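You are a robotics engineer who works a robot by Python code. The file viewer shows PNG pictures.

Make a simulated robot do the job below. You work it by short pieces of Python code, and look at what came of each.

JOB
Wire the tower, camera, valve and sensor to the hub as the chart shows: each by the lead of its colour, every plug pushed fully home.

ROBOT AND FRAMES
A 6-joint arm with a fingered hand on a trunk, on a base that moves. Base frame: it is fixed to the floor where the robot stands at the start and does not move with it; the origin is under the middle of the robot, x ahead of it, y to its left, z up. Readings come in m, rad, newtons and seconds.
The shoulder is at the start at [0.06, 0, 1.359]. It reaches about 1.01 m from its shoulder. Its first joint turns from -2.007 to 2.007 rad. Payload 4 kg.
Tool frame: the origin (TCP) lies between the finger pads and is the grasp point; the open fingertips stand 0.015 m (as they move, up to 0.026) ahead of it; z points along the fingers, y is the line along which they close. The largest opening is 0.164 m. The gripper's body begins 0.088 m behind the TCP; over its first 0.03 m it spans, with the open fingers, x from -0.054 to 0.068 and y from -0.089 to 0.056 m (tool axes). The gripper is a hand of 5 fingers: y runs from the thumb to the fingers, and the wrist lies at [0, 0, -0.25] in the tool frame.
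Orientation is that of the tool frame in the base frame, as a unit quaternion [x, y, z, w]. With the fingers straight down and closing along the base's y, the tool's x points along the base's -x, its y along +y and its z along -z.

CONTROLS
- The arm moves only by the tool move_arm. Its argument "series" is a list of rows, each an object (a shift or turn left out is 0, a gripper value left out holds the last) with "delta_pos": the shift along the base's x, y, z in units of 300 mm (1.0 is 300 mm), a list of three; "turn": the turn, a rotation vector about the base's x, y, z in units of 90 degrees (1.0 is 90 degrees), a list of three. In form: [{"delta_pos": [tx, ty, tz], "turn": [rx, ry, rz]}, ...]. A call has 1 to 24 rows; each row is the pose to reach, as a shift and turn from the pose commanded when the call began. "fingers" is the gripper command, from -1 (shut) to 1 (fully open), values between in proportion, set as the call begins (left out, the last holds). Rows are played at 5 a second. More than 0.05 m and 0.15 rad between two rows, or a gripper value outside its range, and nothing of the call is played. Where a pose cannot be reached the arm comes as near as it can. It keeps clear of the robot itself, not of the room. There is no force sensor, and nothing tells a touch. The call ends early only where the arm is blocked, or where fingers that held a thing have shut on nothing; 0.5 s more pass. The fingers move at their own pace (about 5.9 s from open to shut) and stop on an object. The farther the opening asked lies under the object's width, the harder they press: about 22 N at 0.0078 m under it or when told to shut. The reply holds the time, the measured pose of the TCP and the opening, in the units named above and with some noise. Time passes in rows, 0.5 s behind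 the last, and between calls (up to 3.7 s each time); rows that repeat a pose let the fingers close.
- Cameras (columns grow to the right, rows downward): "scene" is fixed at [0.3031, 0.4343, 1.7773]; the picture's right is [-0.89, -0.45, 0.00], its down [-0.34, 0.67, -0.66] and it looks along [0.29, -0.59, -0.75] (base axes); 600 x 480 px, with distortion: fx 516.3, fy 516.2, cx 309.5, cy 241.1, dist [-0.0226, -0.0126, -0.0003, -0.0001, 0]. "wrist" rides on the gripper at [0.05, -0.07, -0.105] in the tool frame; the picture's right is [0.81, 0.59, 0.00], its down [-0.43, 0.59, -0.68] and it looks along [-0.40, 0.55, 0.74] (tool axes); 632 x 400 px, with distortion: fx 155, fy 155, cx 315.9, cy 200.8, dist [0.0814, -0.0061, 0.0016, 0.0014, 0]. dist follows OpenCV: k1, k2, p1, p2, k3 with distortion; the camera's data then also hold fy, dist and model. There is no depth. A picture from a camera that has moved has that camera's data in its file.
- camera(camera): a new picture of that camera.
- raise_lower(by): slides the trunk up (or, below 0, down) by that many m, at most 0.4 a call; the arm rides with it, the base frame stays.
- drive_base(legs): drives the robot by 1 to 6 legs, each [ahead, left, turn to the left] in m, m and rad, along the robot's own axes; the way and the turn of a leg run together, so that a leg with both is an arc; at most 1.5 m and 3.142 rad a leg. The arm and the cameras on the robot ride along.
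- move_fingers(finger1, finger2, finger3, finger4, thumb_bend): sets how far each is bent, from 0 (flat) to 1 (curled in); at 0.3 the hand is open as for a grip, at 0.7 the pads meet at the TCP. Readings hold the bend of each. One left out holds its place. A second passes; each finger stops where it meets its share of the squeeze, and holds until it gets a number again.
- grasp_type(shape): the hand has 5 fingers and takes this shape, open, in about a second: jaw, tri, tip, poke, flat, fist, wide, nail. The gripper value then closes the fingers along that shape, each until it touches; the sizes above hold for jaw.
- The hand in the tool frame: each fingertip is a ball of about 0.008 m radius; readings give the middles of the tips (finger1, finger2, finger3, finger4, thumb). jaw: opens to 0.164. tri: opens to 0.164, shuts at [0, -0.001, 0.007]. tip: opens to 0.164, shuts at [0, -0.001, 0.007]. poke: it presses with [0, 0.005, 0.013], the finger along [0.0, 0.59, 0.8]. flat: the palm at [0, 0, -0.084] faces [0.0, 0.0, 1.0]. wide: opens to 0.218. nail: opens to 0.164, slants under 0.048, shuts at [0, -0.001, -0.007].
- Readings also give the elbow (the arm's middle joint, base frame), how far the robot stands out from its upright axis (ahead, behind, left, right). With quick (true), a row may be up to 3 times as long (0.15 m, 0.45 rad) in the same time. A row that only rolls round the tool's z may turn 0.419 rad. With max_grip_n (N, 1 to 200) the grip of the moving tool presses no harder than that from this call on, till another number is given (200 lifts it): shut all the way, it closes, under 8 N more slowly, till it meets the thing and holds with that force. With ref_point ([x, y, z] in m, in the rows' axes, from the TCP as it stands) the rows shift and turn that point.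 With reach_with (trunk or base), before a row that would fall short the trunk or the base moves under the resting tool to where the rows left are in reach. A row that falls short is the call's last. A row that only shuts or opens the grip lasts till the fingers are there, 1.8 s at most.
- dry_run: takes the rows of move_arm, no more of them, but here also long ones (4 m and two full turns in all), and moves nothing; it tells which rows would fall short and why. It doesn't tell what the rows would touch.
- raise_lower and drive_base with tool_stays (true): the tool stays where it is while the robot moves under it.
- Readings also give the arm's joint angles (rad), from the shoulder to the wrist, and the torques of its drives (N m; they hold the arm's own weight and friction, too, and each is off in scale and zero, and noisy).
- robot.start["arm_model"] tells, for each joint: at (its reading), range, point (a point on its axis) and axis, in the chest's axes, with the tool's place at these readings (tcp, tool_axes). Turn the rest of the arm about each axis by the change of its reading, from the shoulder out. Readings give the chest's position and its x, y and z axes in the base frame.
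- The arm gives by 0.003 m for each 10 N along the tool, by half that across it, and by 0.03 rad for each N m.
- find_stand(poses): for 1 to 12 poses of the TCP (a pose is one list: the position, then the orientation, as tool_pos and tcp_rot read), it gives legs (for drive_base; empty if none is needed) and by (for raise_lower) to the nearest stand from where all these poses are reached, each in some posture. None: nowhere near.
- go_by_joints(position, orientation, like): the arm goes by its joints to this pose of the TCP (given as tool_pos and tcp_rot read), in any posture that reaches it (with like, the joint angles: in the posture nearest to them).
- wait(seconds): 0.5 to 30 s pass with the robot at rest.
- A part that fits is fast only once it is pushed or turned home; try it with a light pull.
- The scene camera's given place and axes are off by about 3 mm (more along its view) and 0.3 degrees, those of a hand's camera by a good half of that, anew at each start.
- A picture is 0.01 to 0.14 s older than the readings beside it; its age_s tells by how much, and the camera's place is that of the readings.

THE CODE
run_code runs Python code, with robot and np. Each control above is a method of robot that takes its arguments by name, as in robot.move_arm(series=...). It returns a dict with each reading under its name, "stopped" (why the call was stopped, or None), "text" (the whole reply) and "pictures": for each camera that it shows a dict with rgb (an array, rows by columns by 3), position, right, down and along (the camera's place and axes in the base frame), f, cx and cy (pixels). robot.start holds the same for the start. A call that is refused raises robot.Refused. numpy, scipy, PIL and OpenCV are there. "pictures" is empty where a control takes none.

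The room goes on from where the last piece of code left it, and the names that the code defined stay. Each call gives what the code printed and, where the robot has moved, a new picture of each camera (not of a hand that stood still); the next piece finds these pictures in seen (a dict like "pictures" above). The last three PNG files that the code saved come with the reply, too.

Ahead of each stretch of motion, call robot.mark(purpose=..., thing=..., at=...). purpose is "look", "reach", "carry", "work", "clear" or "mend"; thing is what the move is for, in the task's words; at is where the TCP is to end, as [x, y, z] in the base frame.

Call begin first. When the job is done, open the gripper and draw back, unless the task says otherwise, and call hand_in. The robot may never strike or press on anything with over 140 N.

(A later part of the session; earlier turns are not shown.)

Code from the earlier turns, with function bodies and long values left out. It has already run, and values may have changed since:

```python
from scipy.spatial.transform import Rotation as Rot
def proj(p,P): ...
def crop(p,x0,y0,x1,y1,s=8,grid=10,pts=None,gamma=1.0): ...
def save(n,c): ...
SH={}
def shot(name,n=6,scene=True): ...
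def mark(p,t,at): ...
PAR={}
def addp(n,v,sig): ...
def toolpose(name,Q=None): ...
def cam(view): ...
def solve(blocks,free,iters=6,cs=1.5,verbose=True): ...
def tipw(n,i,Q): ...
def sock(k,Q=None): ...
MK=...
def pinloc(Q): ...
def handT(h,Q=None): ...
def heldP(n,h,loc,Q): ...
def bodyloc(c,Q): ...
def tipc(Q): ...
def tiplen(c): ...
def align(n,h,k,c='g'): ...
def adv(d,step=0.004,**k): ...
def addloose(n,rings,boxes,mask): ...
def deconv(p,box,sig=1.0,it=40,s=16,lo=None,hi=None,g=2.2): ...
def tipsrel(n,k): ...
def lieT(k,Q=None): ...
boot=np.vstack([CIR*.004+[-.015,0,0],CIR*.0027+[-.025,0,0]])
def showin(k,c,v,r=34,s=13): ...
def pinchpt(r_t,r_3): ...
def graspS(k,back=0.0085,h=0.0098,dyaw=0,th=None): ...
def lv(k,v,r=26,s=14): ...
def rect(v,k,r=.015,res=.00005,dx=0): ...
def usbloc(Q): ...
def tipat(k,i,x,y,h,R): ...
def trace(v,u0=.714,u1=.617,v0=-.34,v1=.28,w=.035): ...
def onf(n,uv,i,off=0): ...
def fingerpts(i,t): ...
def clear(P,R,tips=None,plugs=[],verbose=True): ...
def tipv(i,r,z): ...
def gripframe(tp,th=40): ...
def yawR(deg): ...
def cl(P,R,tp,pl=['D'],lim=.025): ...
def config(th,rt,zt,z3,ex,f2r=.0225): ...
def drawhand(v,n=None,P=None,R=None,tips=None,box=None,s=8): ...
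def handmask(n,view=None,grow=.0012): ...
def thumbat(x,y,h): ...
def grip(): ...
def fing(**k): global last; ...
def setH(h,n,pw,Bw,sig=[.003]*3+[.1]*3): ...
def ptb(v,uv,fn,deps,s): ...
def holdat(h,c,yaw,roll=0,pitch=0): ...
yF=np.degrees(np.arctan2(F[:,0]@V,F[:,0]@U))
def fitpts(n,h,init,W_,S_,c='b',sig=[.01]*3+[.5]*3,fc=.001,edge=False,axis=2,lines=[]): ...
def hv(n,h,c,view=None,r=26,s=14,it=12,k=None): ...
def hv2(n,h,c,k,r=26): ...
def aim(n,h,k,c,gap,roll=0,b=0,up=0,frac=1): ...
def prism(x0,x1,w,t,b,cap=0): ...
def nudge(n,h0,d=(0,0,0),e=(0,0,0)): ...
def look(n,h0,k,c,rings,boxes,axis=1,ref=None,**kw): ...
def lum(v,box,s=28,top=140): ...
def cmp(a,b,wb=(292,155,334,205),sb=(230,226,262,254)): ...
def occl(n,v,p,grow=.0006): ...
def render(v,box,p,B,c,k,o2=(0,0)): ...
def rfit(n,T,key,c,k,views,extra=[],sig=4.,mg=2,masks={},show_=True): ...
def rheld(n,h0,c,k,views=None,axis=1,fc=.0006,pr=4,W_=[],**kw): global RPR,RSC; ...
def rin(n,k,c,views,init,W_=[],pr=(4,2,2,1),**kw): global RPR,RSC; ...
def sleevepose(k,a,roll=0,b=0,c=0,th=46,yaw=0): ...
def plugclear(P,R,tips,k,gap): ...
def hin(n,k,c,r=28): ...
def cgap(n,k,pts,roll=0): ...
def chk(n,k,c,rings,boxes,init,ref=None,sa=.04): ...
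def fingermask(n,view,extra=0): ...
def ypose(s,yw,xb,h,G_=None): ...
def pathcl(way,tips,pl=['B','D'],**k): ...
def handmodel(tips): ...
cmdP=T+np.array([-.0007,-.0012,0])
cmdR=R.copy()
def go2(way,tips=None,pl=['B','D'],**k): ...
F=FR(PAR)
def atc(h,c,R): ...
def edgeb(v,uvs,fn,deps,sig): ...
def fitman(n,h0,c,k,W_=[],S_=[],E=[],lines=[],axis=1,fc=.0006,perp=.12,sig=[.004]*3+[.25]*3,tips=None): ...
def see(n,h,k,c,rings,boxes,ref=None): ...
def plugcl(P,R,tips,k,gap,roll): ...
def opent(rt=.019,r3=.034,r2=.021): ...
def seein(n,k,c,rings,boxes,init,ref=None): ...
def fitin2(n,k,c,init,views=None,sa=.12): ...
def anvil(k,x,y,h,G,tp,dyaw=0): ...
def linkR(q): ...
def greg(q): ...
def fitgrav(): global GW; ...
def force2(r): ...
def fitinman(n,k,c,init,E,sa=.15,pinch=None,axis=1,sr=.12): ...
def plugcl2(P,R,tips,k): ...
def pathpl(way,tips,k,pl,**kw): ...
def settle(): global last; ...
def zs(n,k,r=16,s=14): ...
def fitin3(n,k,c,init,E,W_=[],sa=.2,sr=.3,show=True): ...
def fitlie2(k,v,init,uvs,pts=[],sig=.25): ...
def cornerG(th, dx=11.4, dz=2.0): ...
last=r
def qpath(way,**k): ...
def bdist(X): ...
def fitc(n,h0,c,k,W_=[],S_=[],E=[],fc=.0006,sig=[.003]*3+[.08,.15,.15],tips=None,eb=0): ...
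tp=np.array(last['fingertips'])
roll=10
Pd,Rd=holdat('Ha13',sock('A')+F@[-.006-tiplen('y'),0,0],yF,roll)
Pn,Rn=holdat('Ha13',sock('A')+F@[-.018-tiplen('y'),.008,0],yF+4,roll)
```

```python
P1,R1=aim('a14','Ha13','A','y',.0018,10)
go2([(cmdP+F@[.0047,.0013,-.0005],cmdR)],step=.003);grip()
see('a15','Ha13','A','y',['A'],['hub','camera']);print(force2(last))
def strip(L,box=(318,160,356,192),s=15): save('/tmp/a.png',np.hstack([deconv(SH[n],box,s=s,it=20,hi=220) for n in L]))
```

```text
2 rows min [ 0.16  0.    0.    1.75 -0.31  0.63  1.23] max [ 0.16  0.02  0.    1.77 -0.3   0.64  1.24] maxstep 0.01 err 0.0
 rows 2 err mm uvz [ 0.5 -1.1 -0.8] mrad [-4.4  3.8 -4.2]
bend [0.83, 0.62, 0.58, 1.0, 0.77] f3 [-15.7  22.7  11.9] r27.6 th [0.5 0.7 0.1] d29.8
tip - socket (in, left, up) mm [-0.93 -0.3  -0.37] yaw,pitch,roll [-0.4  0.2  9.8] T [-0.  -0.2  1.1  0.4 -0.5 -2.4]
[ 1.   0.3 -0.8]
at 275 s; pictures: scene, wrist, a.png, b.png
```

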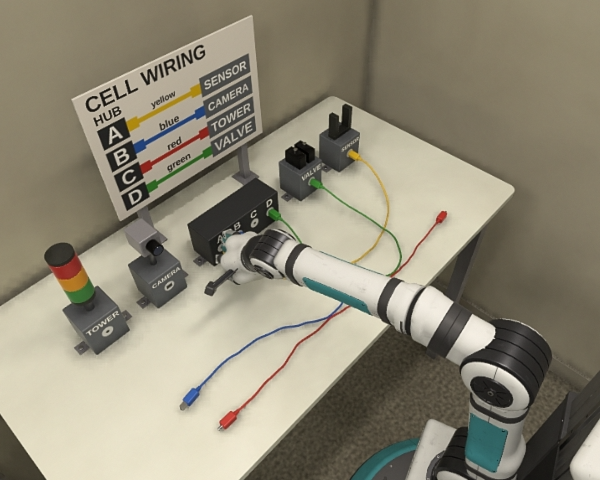

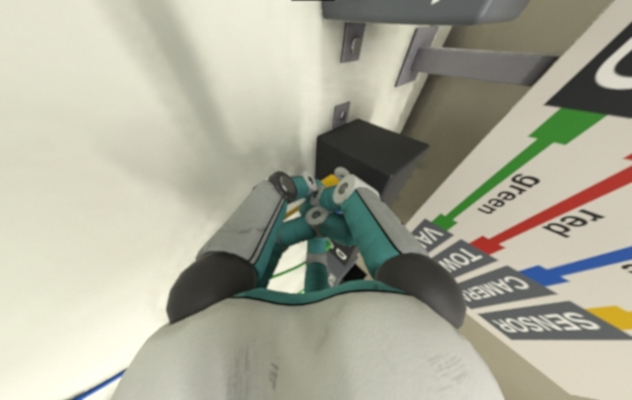

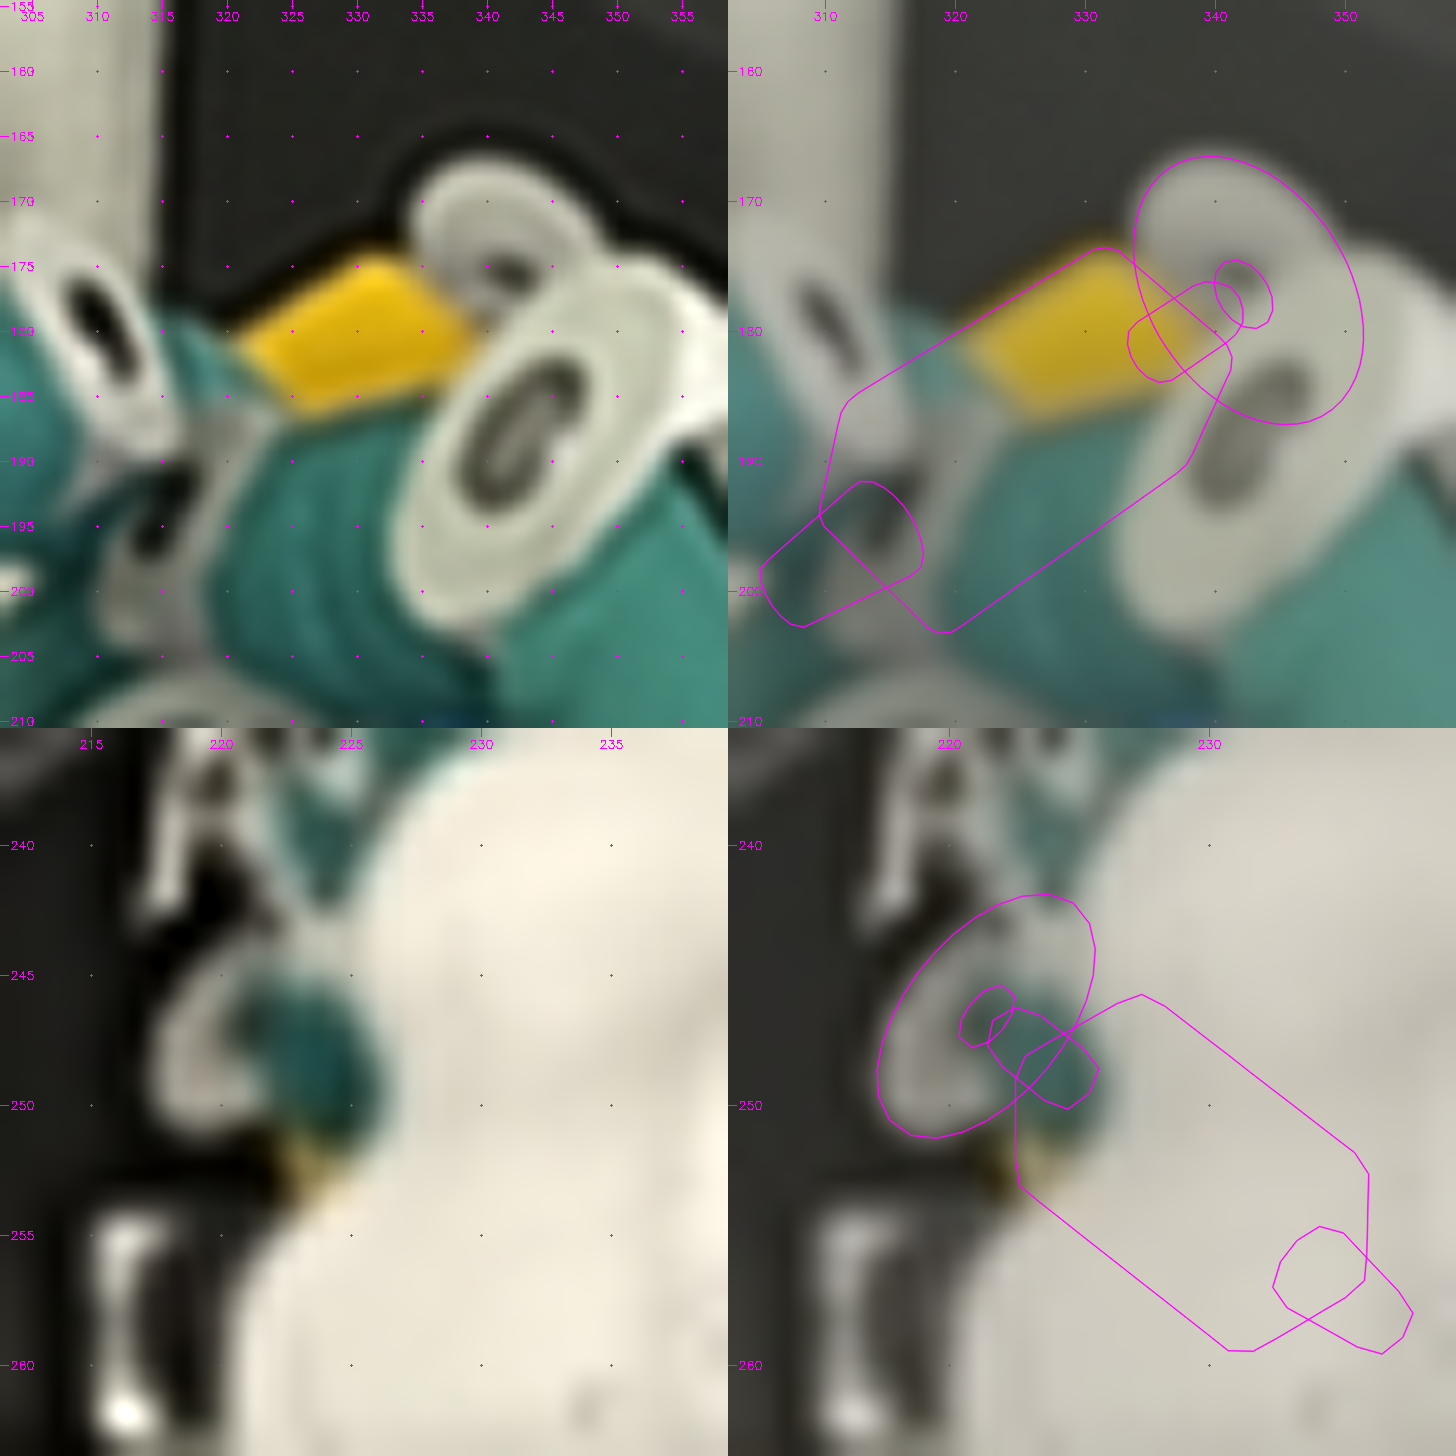

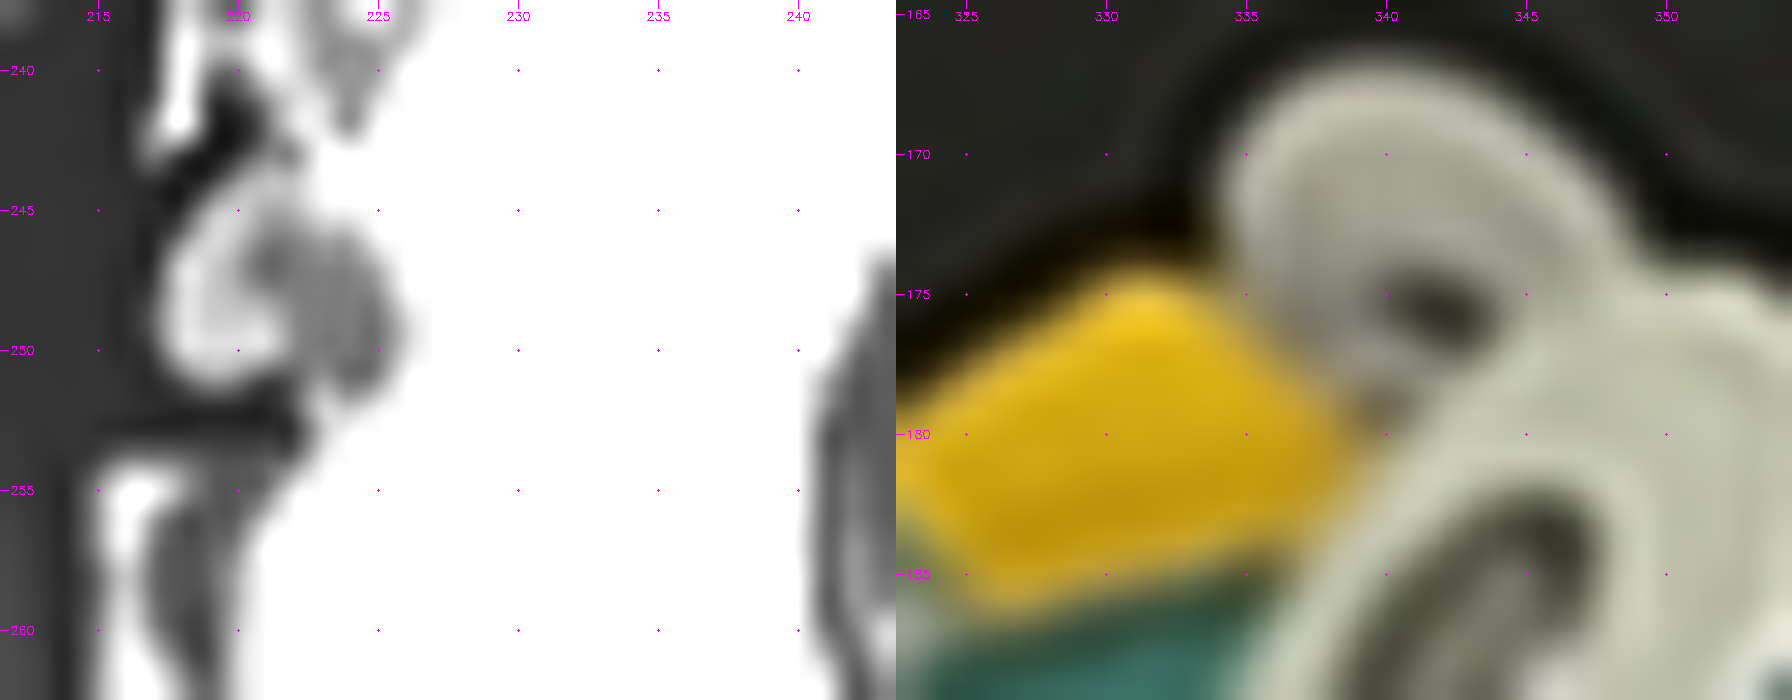

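```python
mark('work','push yellow plug into hub socket A',cmdP+F@[.011,0,0])
adv([.0075,.0003,.0003],step=.002,quiet=True);grip()
see('a16','Ha13','A','y',['A'],['hub','camera'],'a15');print(force2(last));tipsrel('a15','A');tipsrel('a16','A');strip(['a15','a16'],s=22)
```

```text
rows 4 err mm uvz [-0.9 -2.   1.4] mrad [-4.8  5.6 -4.6]
bend [0.83, 0.62, 0.58, 1.0, 0.77] f3 [-19.3  20.6  12.8] r28.2 th [-0.9  1.  -0.9] d30.2
force [2.7 0.2 0.7]
tip - socket (in, left, up) mm [ 5.06 -0.55  1.48] yaw,pitch,roll [-0.4  0.2  9.7] T [-0.1  0.2  0.4  0.4 -0.3 -1.4]
[ 4.1  0.3 -0.5]
a15 tips rel. socket f1,f2,f3,th [[-59.1, 3.3, 12.7], [-23.2, 4.5, 17.1], [-37.6, -15.8, -0.1], [-44.6, 12.6, 5.7]] mid [-41.1  -1.6   2.8]
a16 tips rel. socket f1,f2,f3,th [[-54.4, 2.8, 13.5], [-17.2, 4.2, 18.9], [-34.0, -16.7, -1.7], [-40.0, 11.3, 7.7]] mid [-37.   -2.7   3. ]
at 276 s; pictures: scene, wrist, b.png, a.png
```

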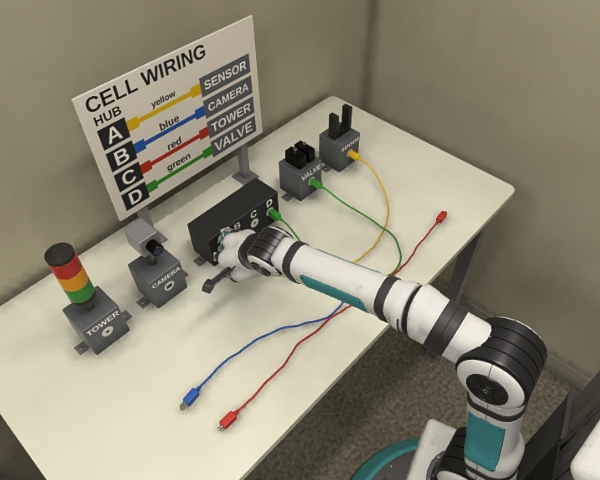

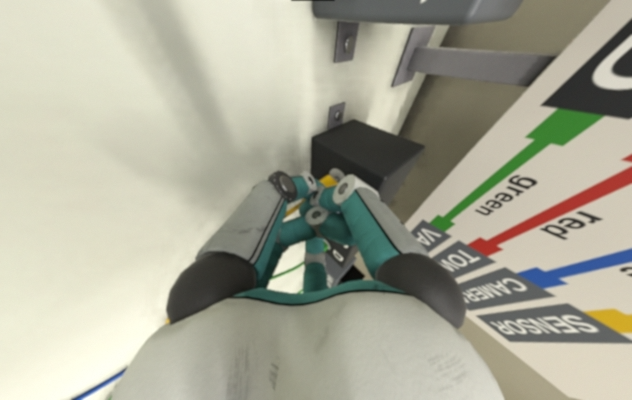

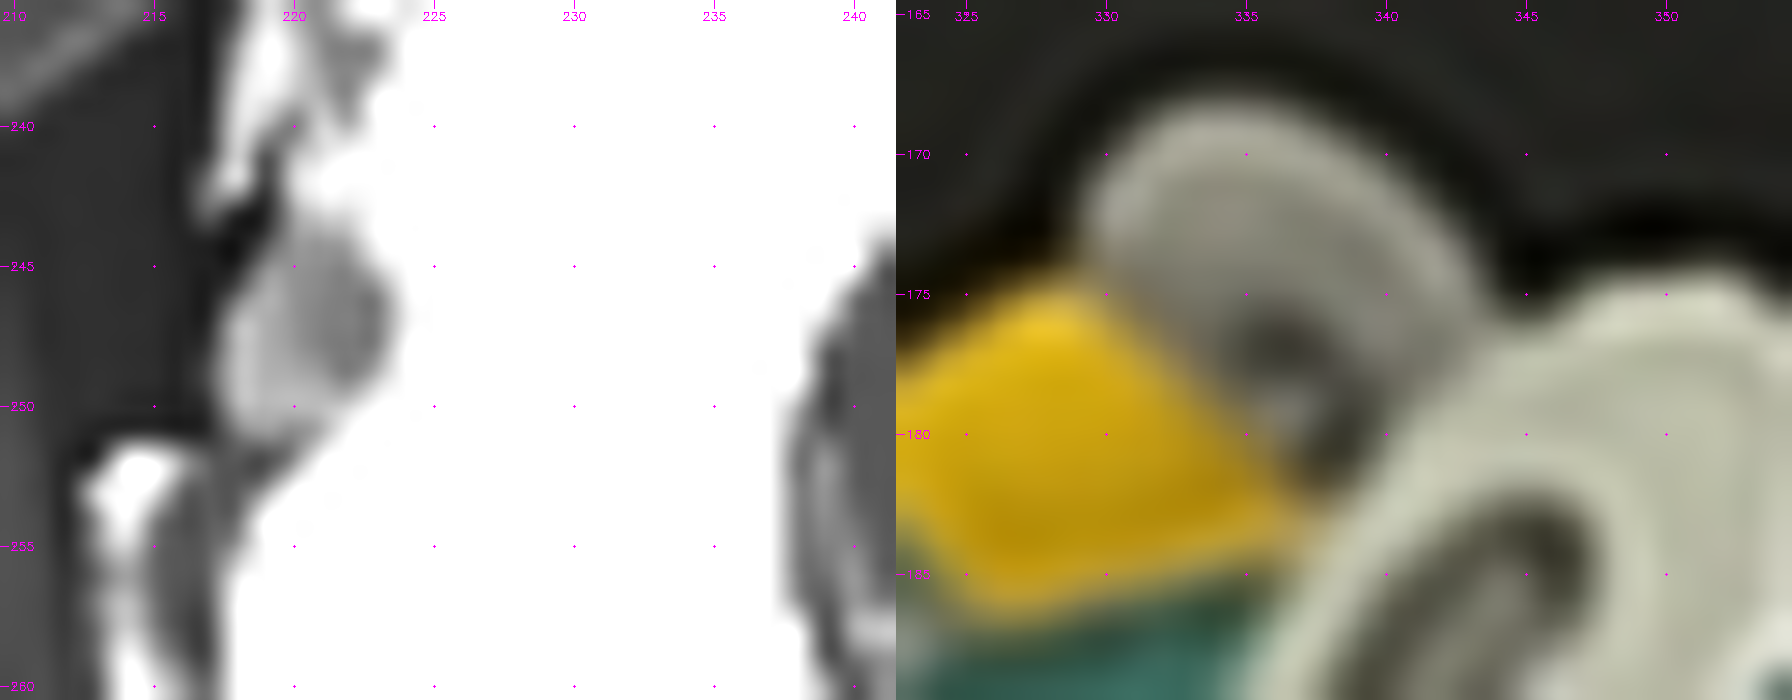

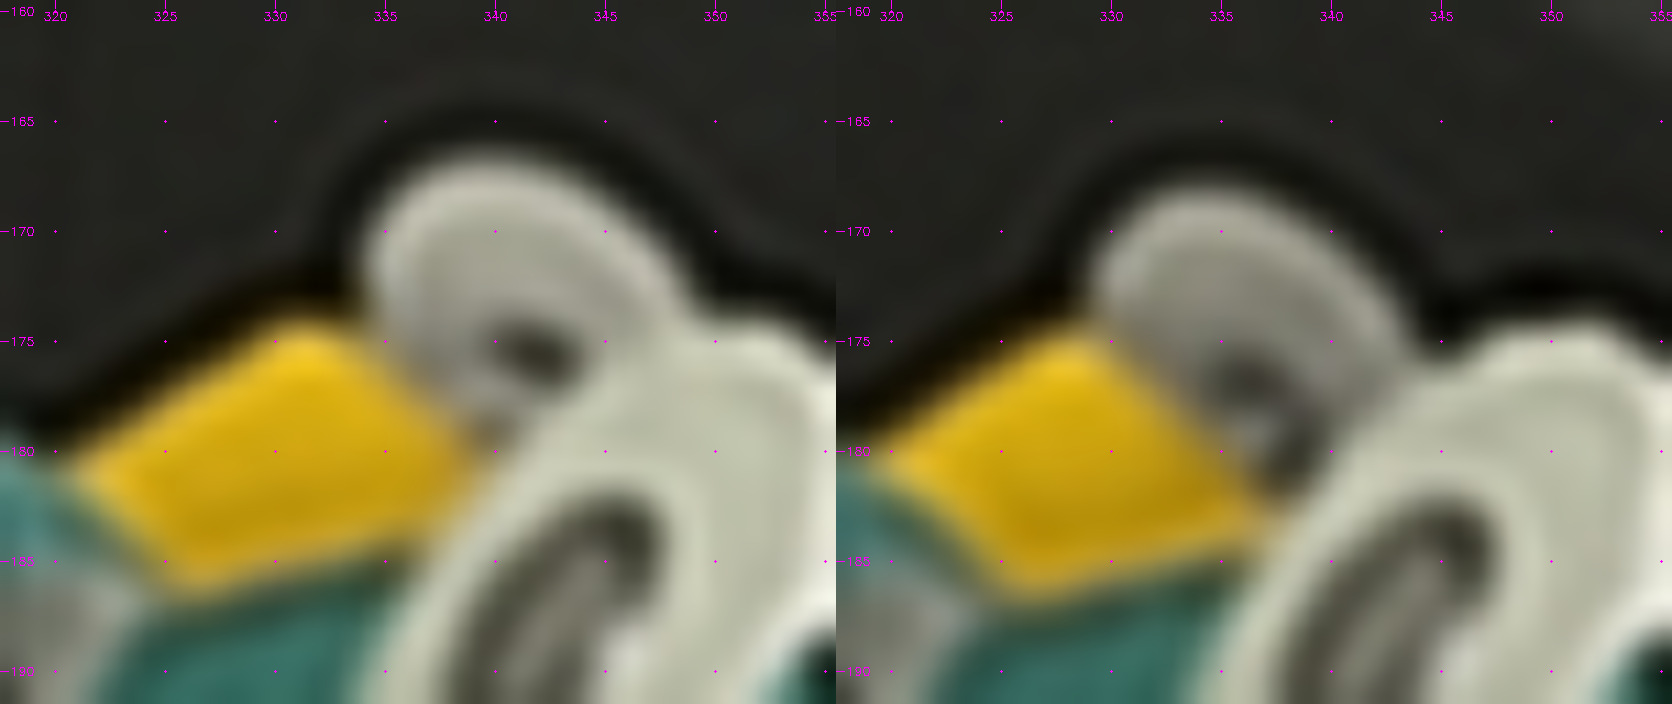

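```python
def autoedge(n,p0,p1,dirv,m=4,L=2.5):
    # sub-pixel yellow/colour edge along a segment
    im=SH[n]['rgbf'];ch=im[...,:3].max(2)-im[...,:3].min(2);from scipy.ndimage import map_coordinates as mc
    o=[];d=np.array(dirv,float);d/=np.linalg.norm(d);t=np.arange(-L,L+.01,.1)
    for f in np.linspace(0,1,m):
        c=np.array(p0)*(1-f)+np.array(p1)*f;P=c+t[:,None]*d;v=mc(ch,[P[:,1],P[:,0]],order=3);g=-np.gradient(v);g=np.maximum(g-.3*g.max(),0);o.append(tuple((c+d*(g@t)/g.sum()).round(2)))
    return o
E15=autoedge('a15',(323,178.5),(328.5,175),(-.5,-.85))+autoedge('a15',(334,175.5),(337.5,178.5),(.65,-.75))
E16=autoedge('a16',(321.5,178.6),(326,175.6),(-.5,-.85))+autoedge('a16',(331,176.3),(335,180),(.65,-.75))
print(np.array(E15).tolist(),np.array(E16).tolist())
fitc('a15','Ha13','y','A',W_=[((339.6,178.9),(22.25,0,0),.6)],E=[('','body',E15,.3)],sig=[.0006]*3+[.05,.03,.03])
fitc('a16','Ha15','y','A',W_=[((335.9,179.5),(22.25,0,0),.6)],E=[('','body',E16,.3)],sig=[.003,.001,.001,.15,.05,.05])
fitin3('a16','A','y',[8,0,1,15],[('','body',E16,.3)],sa=.04,sr=.1)
```

```text
[[323.07, 178.63], [324.91, 177.46], [326.74, 176.3], [328.6, 175.17], [333.95, 175.55], [335.1, 176.58], [336.24, 177.61], [337.4, 178.61]] [[321.24, 178.16], [322.77, 177.22], [324.28, 176.23], [325.81, 175.28], [330.78, 176.56], [332.13, 177.77], [333.47, 178.99], [334.83, 180.19]]
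Ha15 [  5.6 -14.3   2.1] [ 28.2   1.  -11.1] sd [0.3 0.3 0.3] [2.5 1.4 1.2] 
 res [[-0.3, 0.2], [-0.2, -0.0, 0.1, 0.1, 0.0, -0.1, -0.2, -0.2], [-0.0, -0.1]]
 tips in plug f1,f2,f3,th [[-32.9, 5.8, 12.0], [2.9, 7.9, 16.2], [-11.3, -15.1, 2.7], [-18.5, 13.8, 3.5]] world ypr [-0.3  0.2 10. ]
tip - socket (in, left, up) mm [-1.2  -0.63 -0.34] yaw,pitch,roll [-0.3  0.2 10. ] T [-0.  -0.2  1.1  0.4 -0.5 -2.4]
Ha16 [  2.5 -13.8   0.1] [29.1  1.4 -9.3] sd [0.5 0.4 0.5] [4.5 1.9 1.7] 
 res [[0.0, -0.3], [0.4, 0.2, 0.2, 0.0, 0.1, 0.0, -0.1, -0.2], [-0.0, -0.6]]
 tips in plug f1,f2,f3,th [[-31.3, 7.3, 12.1], [5.8, 9.0, 18.0], [-10.9, -15.1, 1.2], [-16.6, 14.3, 5.1]] world ypr [ 1.2  1.1 10.8]
tip - socket (in, left, up) mm [ 1.67 -0.88 -0.81] yaw,pitch,roll [ 1.2  1.1 10.8] T [-0.1  0.2  0.4  0.4 -0.3 -1.4]
a16 gap 9.6 +- 0.73 ypr [-0.1  0.9 13.4] [1.9 1.5 3.9] sleeve [-46.6   0.    0.8] [0.01] [[0.0, -0.0, 0.1, 0.0, -0.2, -0.0, 0.0, 0.2]]
 tips in plug [[-30.1, 5.6, 11.6], [7.0, 8.4, 17.1], [-9.3, -16.8, 1.6], [-15.6, 12.6, 4.2]]
at 276 s; pictures: a.png
```

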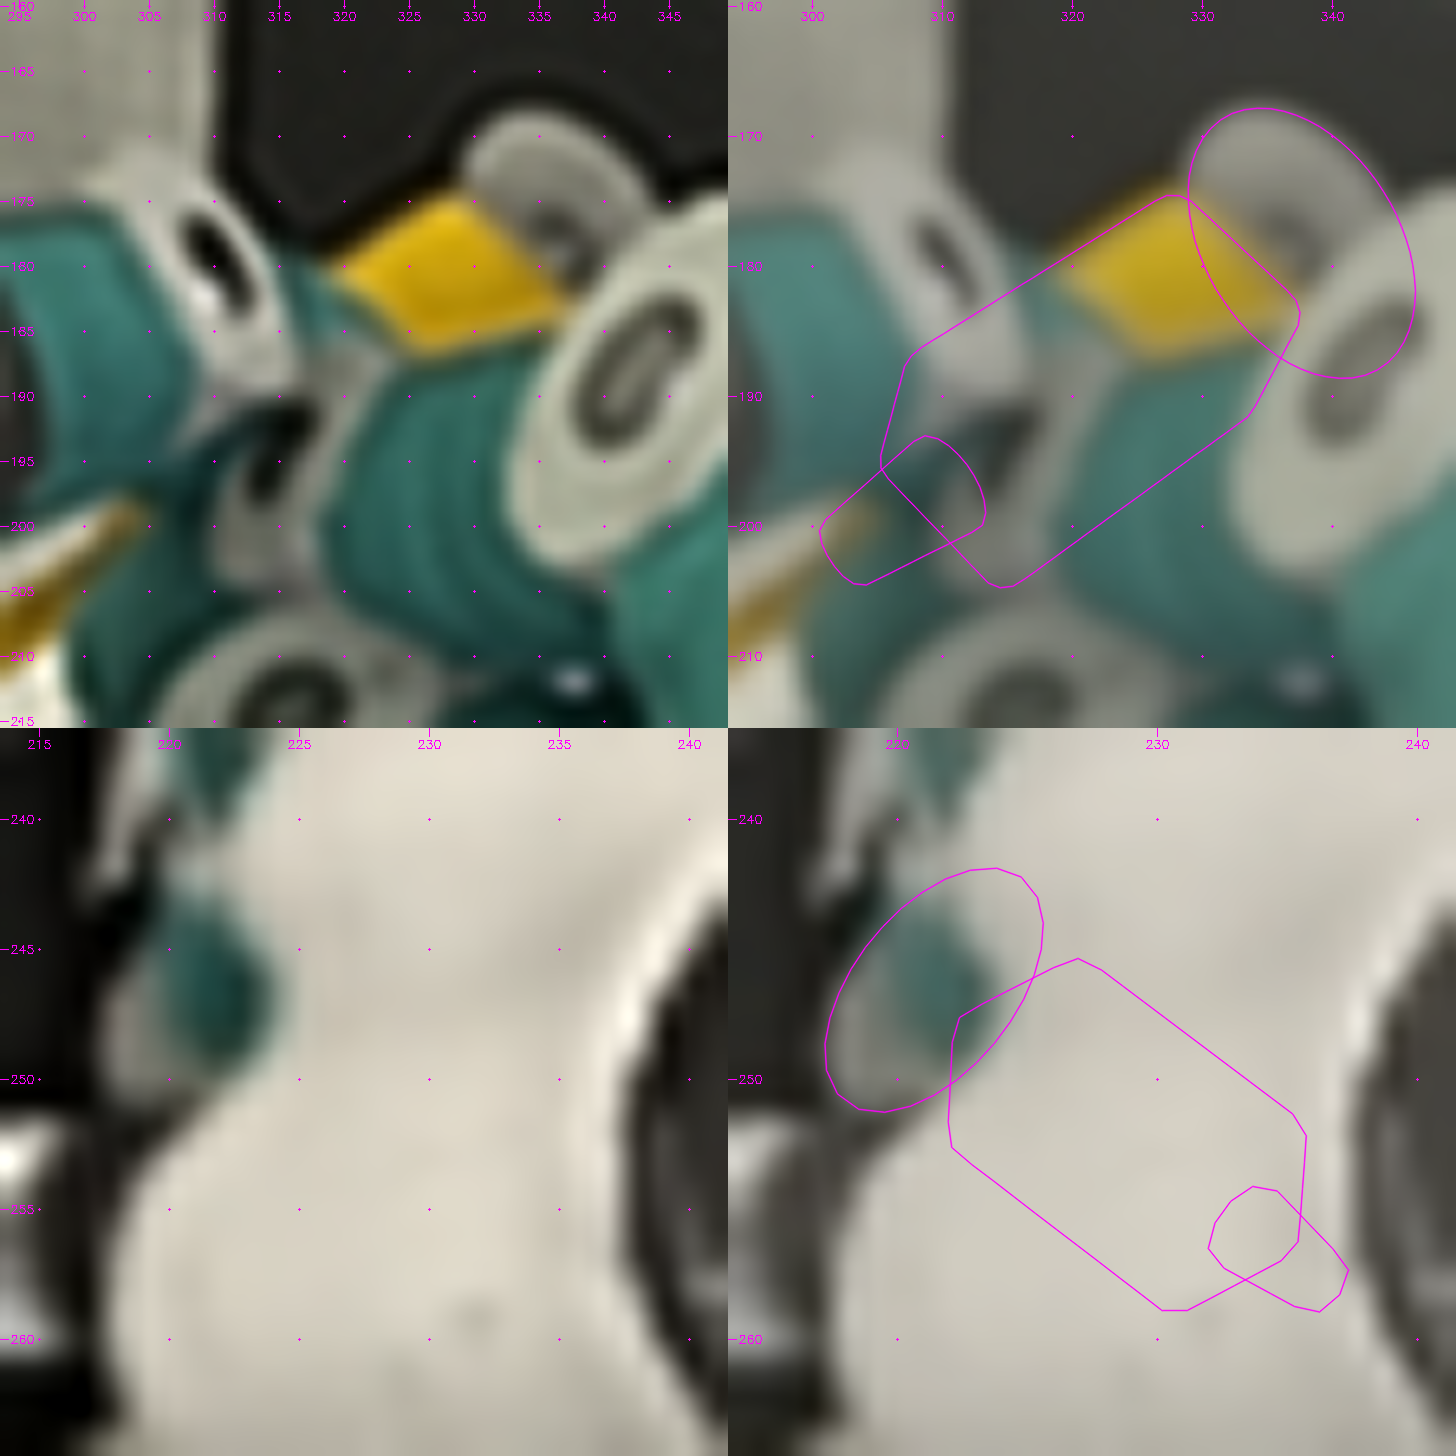

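```python
adv([-.0055,.0003,-.0005],step=.002,quiet=True);grip()
see('a17','Ha16','A','y',['A'],['hub','camera'],'a15');print(force2(last));tipsrel('a17','A');strip(['a15','a16','a17'],s=16)
```

```text
rows 3 err mm uvz [ 0.5 -2.2  0.3] mrad [-2.6  4.1 -3.6]
bend [0.83, 0.62, 0.58, 1.0, 0.76] f3 [-17.2  21.9  13.4] r27.8 th [-0.4  1.6 -1. ] d30.0
force [-0.2 -0.7  0.4]
tip - socket (in, left, up) mm [-2.08  0.   -2.78] yaw,pitch,roll [ 1.2  1.2 10.8] T [ 0.5  0.8  0.1  1.1 -0.4 -2.3]
[ 0.7  0.  -0.5]
a17 tips rel. socket f1,f2,f3,th [[-57.1, 2.8, 12.1], [-21.0, 5.1, 17.0], [-35.5, -15.6, -2.4], [-43.3, 12.1, 6.4]] mid [-39.4  -1.7   2. ]
at 277 s; pictures: scene, wrist, b.png, a.png
```

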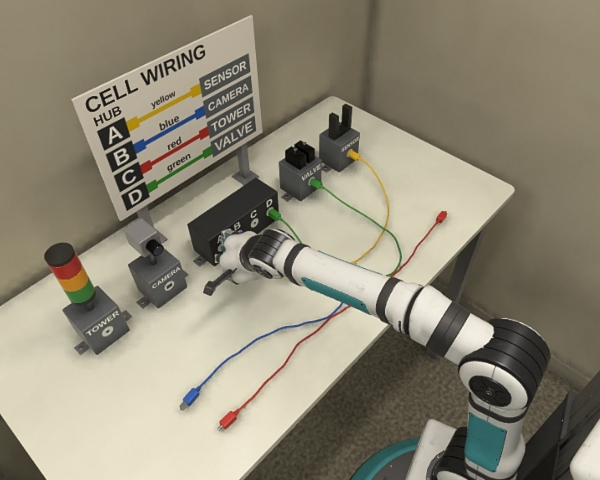

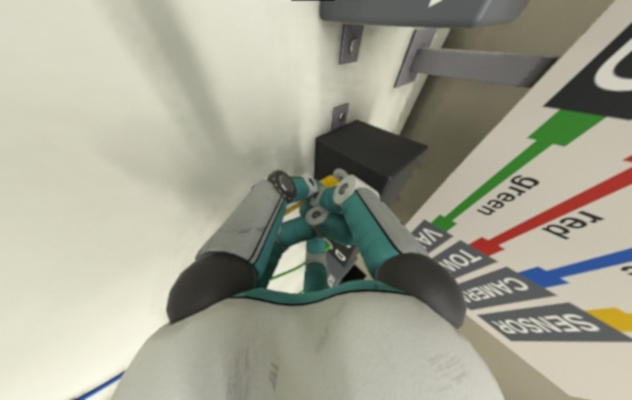

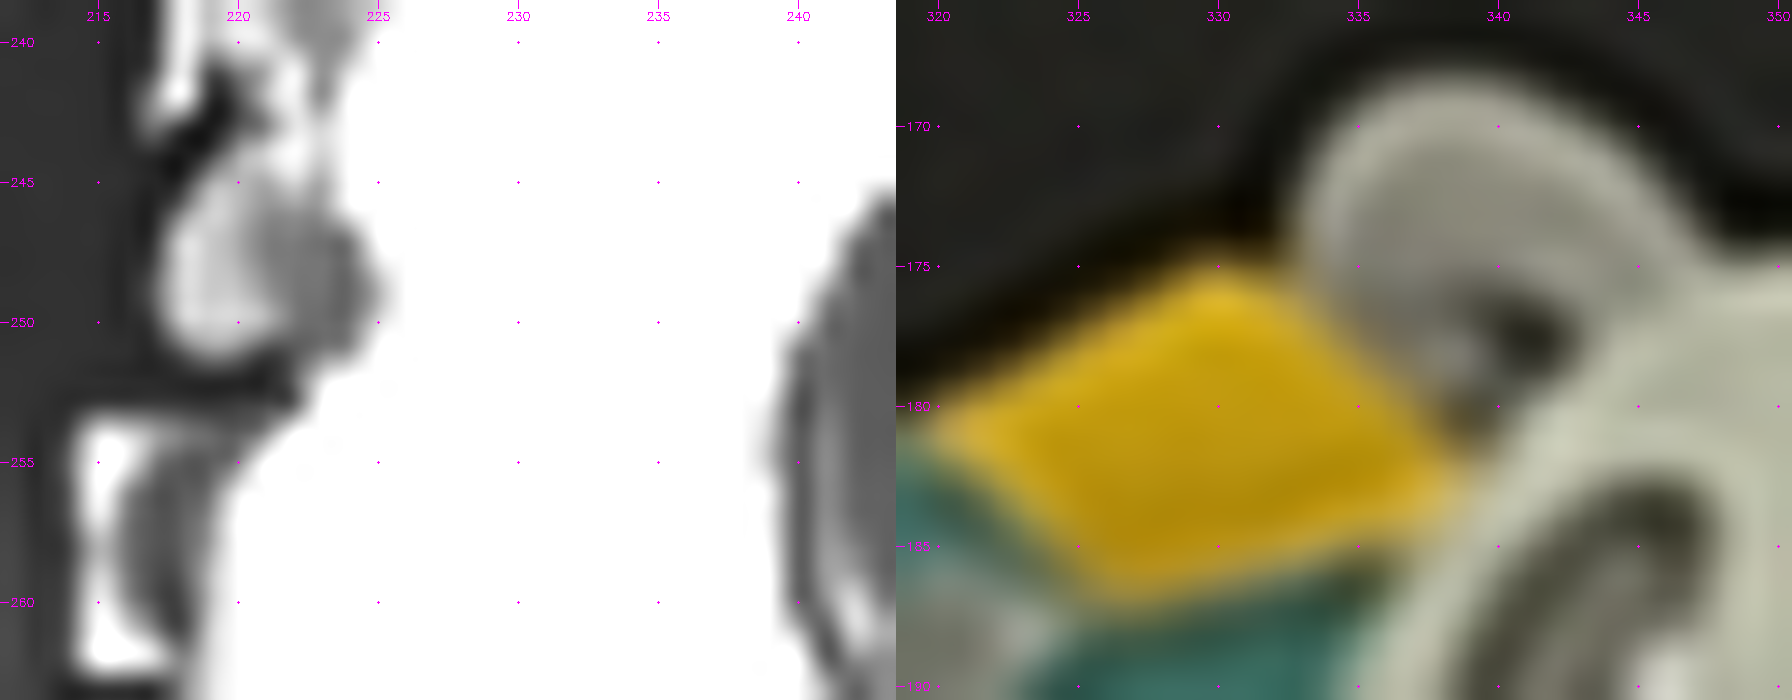

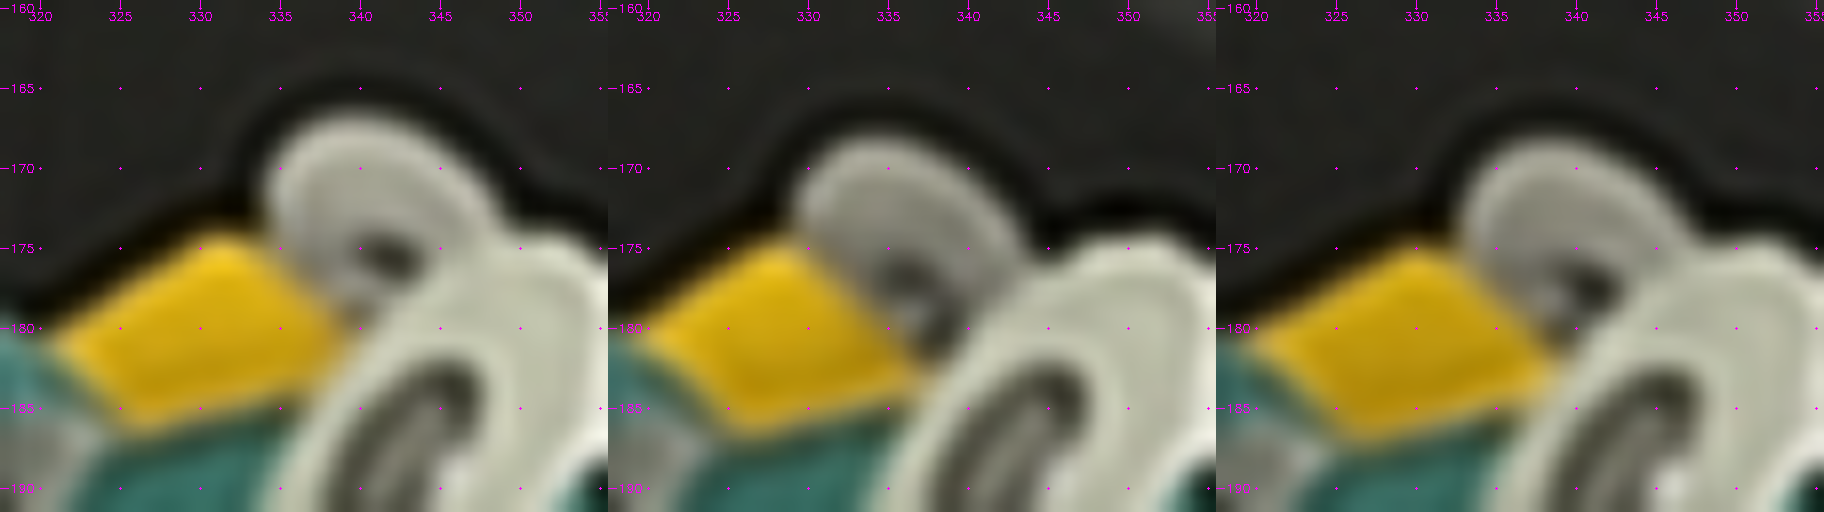

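```python
def sv(n,k,r=28,s=8,ds=.016):
    x,y=proj(cam(n),(sock(k)-F[:,0]*ds)[None])[0].astype(int);return crop(SH[n],x-r,y-r,x+r,y+r,s,10,gamma=.8)
Ls=[('y11','sensor'),('v11','valve'),('v20','valve'),('g35','D')]
save('/tmp/a.png',np.vstack([np.hstack([sv(n,k) for n,k in Ls]),np.hstack([sv(n+'_s',k,14,16) for n,k in Ls])]))
for k,L in(('D',['g29','g30','g31','g32','g33']),('sensor',['y11','y12','y13','y14']),('valve',['v20','v21','v22','v23','v24','v25','v26'])):
    for n in L:
        if 'T'+n not in PAR: continue
        t=np.array([(tipw(n,i,PAR)-sock(k))@F for i in(0,1,2,4)])*1e3
        print(n,force2(SH[n]['r']),t.round(1).tolist())
print(PAR['ring'],tiplen('y'))
```

```text
g29 [-0.1  0.2  0.3] [[-68.9, 8.0, 14.1], [-38.5, 0.5, 17.8], [-48.2, -11.1, 0.4], [-50.0, 14.6, 9.0]]
g30 [ 0.4 -0.3 -0.4] [[-56.7, 3.2, 14.4], [-26.2, -4.2, 18.1], [-35.9, -15.8, 0.7], [-37.7, 9.9, 9.3]]
g31 [ 7.2 -0.8 -0.6] [[-49.3, 4.4, 16.7], [-18.9, -3.1, 20.3], [-30.6, -14.4, 0.3], [-30.9, 9.6, 11.3]]
g32 [11.1 -1.8 -2.2] [[-42.2, 3.9, 15.7], [-11.7, -3.6, 19.2], [-26.3, -14.6, -4.3], [-24.4, 10.2, 11.0]]
g33 [-0.2  0.2 -0.1] [[-41.6, 6.1, 13.3], [-11.0, -3.0, 17.9], [-32.7, -28.4, -7.2], [-21.2, 31.6, 1.9]]
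y11 [-0.9 -0.2  0.4] [[-61.2, -7.1, 7.5], [-29.3, -16.1, 12.1], [-50.0, -33.9, -13.0], [-47.2, 20.6, 0.1]]
y12 [0.6 0.1 1. ] [[-63.7, -2.8, 5.8], [-31.8, -11.7, 10.3], [-44.8, -6.6, -4.0], [-45.7, 11.3, 0.1]]
y13 [12.8  0.8  0.1] [[-56.1, -5.9, 6.9], [-24.2, -14.8, 11.3], [-39.3, -9.1, -3.5], [-39.1, 8.2, 1.0]]
y14 [-1.9  0.1 -1. ] [[-59.6, -3.7, 7.9], [-27.8, -12.6, 12.5], [-40.3, -9.0, -2.0], [-44.1, 5.7, 4.6]]
v20 [-0.1  0.  -0.1] [[-62.5, -3.7, 7.2], [-31.2, -11.3, 14.6], [-48.4, -22.1, -2.9], [-48.9, 21.1, -3.6]]
v21 [-1.3  0.7  0.6] [[-63.2, -7.6, 3.6], [-31.9, -14.5, 11.2], [-46.1, -10.4, -5.9], [-46.0, 8.9, -6.0]]
v22 [ 7.4 -0.2 -0.1] [[-59.9, -5.4, 10.0], [-28.6, -12.2, 17.6], [-42.8, -8.2, 0.5], [-43.6, 9.8, 2.7]]
v23 [17.3 -3.1  1.7] [[-56.0, -7.5, 9.9], [-24.0, -11.9, 15.8], [-37.3, -11.7, -2.9], [-41.1, 4.4, 5.4]]
v24 [9.2 0.9 1.4] [[-53.5, -5.6, 7.0], [-20.0, -11.6, 12.9], [-35.5, -7.3, -5.5], [-39.7, 8.7, 2.9]]
v25 [27.5 -6.4  3.3] [[-53.7, -3.6, 7.2], [-21.3, -8.8, 12.9], [-35.5, -8.3, -6.4], [-39.8, 7.8, 3.3]]
v26 [-3.8 -0.8  1.3] [[-58.2, -5.9, 8.2], [-26.7, -12.9, 14.7], [-39.9, -10.6, -2.8], [-44.7, 6.3, 4.7]]
[0.01214813 0.00311888 0.00068753] 0.025
at 277 s; pictures: a.png
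```

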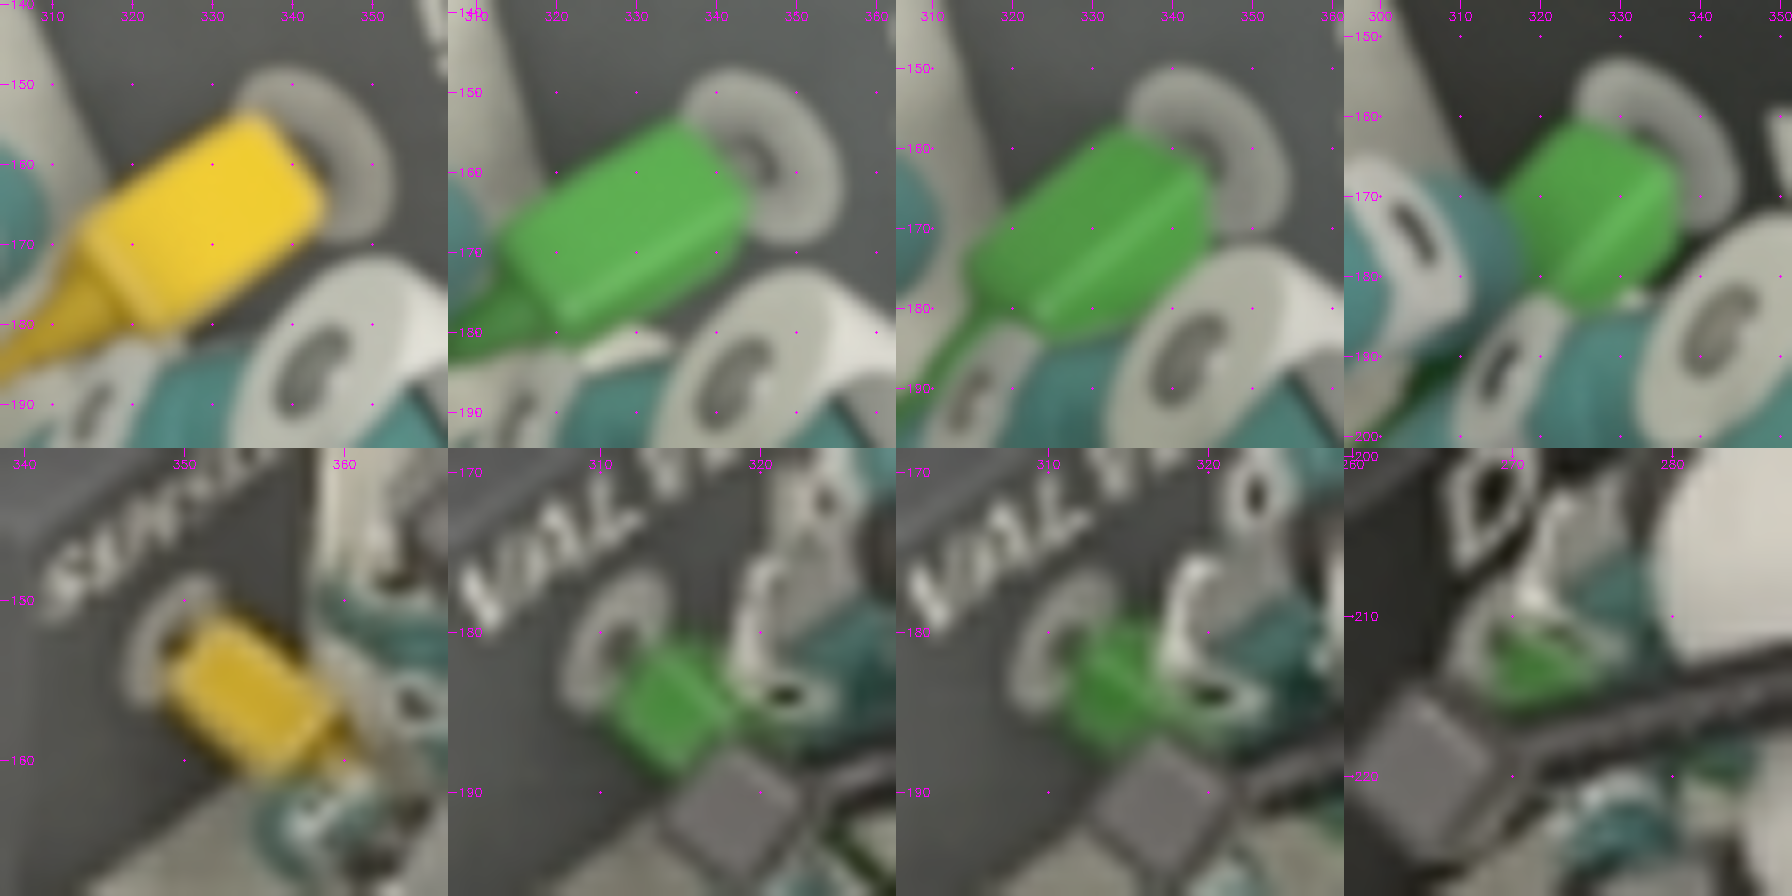

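```python
E17=autoedge('a17',(322.5,178.8),(327.5,175.8),(-.5,-.85))+autoedge('a17',(333,176.5),(337,179.8),(.65,-.75))
fitc('a17','Ha15','y','A',W_=[((338.3,179.0),(22.25,0,0),.6)],E=[('','body',E17,.3)],sig=[.002,.001,.001,.15,.05,.05])
hv2('a17','Ha17','y','A')
for n in('g26','g30','g31','g32','y5','y8','y10','b6','b14','b16','v3','v6','a5','a8','a15','a16'):
    r=SH[n]['r'];print(n,r['bend'],r['gripper_width'],(np.array(r['fingertips'])[[2,4]]*1e3).round(1).tolist())
```

```text
Ha17 [  4.2 -14.4   1.2] [ 28.8   0.5 -10.1] sd [0.5 0.4 0.5] [4.7 1.9 1.7] 
 res [[-0.4, 0.5], [0.5, 0.1, 0.0, -0.4, -0.1, -0.1, -0.2, -0.0], [-0.2, -0.4]]
 tips in plug f1,f2,f3,th [[-31.8, 6.0, 12.2], [4.4, 8.7, 16.8], [-10.4, -15.0, 1.5], [-17.8, 13.9, 5.0]] world ypr [ 0.8  0.1 10.5]
tip - socket (in, left, up) mm [-0.32 -0.08 -1.17] yaw,pitch,roll [ 0.8  0.1 10.5] T [ 0.5  0.8  0.1  1.1 -0.4 -2.3]
g26 [0.82, 0.64, 0.6, 1.0, 0.77] 0.0048 [[-10.1, 22.0, 12.8], [0.3, -1.5, 2.9]]
g30 [0.83, 0.64, 0.6, 1.0, 0.77] 0.0047 [[-8.9, 22.5, 13.2], [0.4, -0.8, 2.9]]
g31 [0.83, 0.64, 0.59, 1.0, 0.77] 0.0046 [[-12.0, 21.6, 13.7], [-0.4, 0.5, 2.9]]
g32 [0.83, 0.64, 0.58, 1.0, 0.77] 0.0043 [[-16.4, 20.4, 14.3], [-0.2, -0.5, 1.8]]
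y5 [0.82, 0.63, 0.6, 1.0, 0.74] 0.0063 [[-13.0, 21.3, 11.6], [0.0, -4.2, 5.8]]
y8 [0.82, 0.65, 0.59, 1.0, 0.76] 0.0044 [[-16.2, 19.0, 11.7], [0.1, -1.7, 3.0]]
y10 [0.83, 0.65, 0.59, 1.0, 0.76] 0.0048 [[-18.8, 18.9, 12.6], [0.1, -1.7, 3.0]]
b6 [0.82, 0.62, 0.59, 1.0, 0.73] 0.0048 [[-14.5, 20.7, 11.0], [-0.4, -2.6, 3.2]]
b14 [0.83, 0.62, 0.58, 1.0, 0.78] 0.0034 [[-16.9, 22.2, 12.0], [0.6, 1.2, -0.2]]
b16 [0.84, 0.62, 0.58, 1.0, 0.78] 0.0036 [[-16.6, 23.6, 12.8], [0.1, 3.0, -2.0]]
v3 [0.83, 0.63, 0.58, 1.0, 0.78] 0.0029 [[-18.0, 22.3, 12.6], [0.7, 1.6, -0.6]]
v6 [0.83, 0.63, 0.58, 1.0, 0.77] 0.0032 [[-19.0, 20.7, 12.6], [0.7, 1.6, -0.6]]
a5 [0.83, 0.63, 0.58, 1.0, 0.77] 0.0032 [[-18.2, 21.2, 13.4], [0.1, 1.5, -0.7]]
a8 [0.83, 0.63, 0.58, 1.0, 0.78] 0.0031 [[-19.1, 20.8, 12.7], [-0.2, 2.7, -0.6]]
a15 [0.83, 0.62, 0.58, 1.0, 0.77] 0.0031 [[-15.7, 22.7, 11.9], [0.5, 0.7, 0.1]]
a16 [0.83, 0.62, 0.58, 1.0, 0.77] 0.0031 [[-19.3, 20.6, 12.8], [-0.9, 1.0, -0.9]]
at 277 s; pictures: a.png
```

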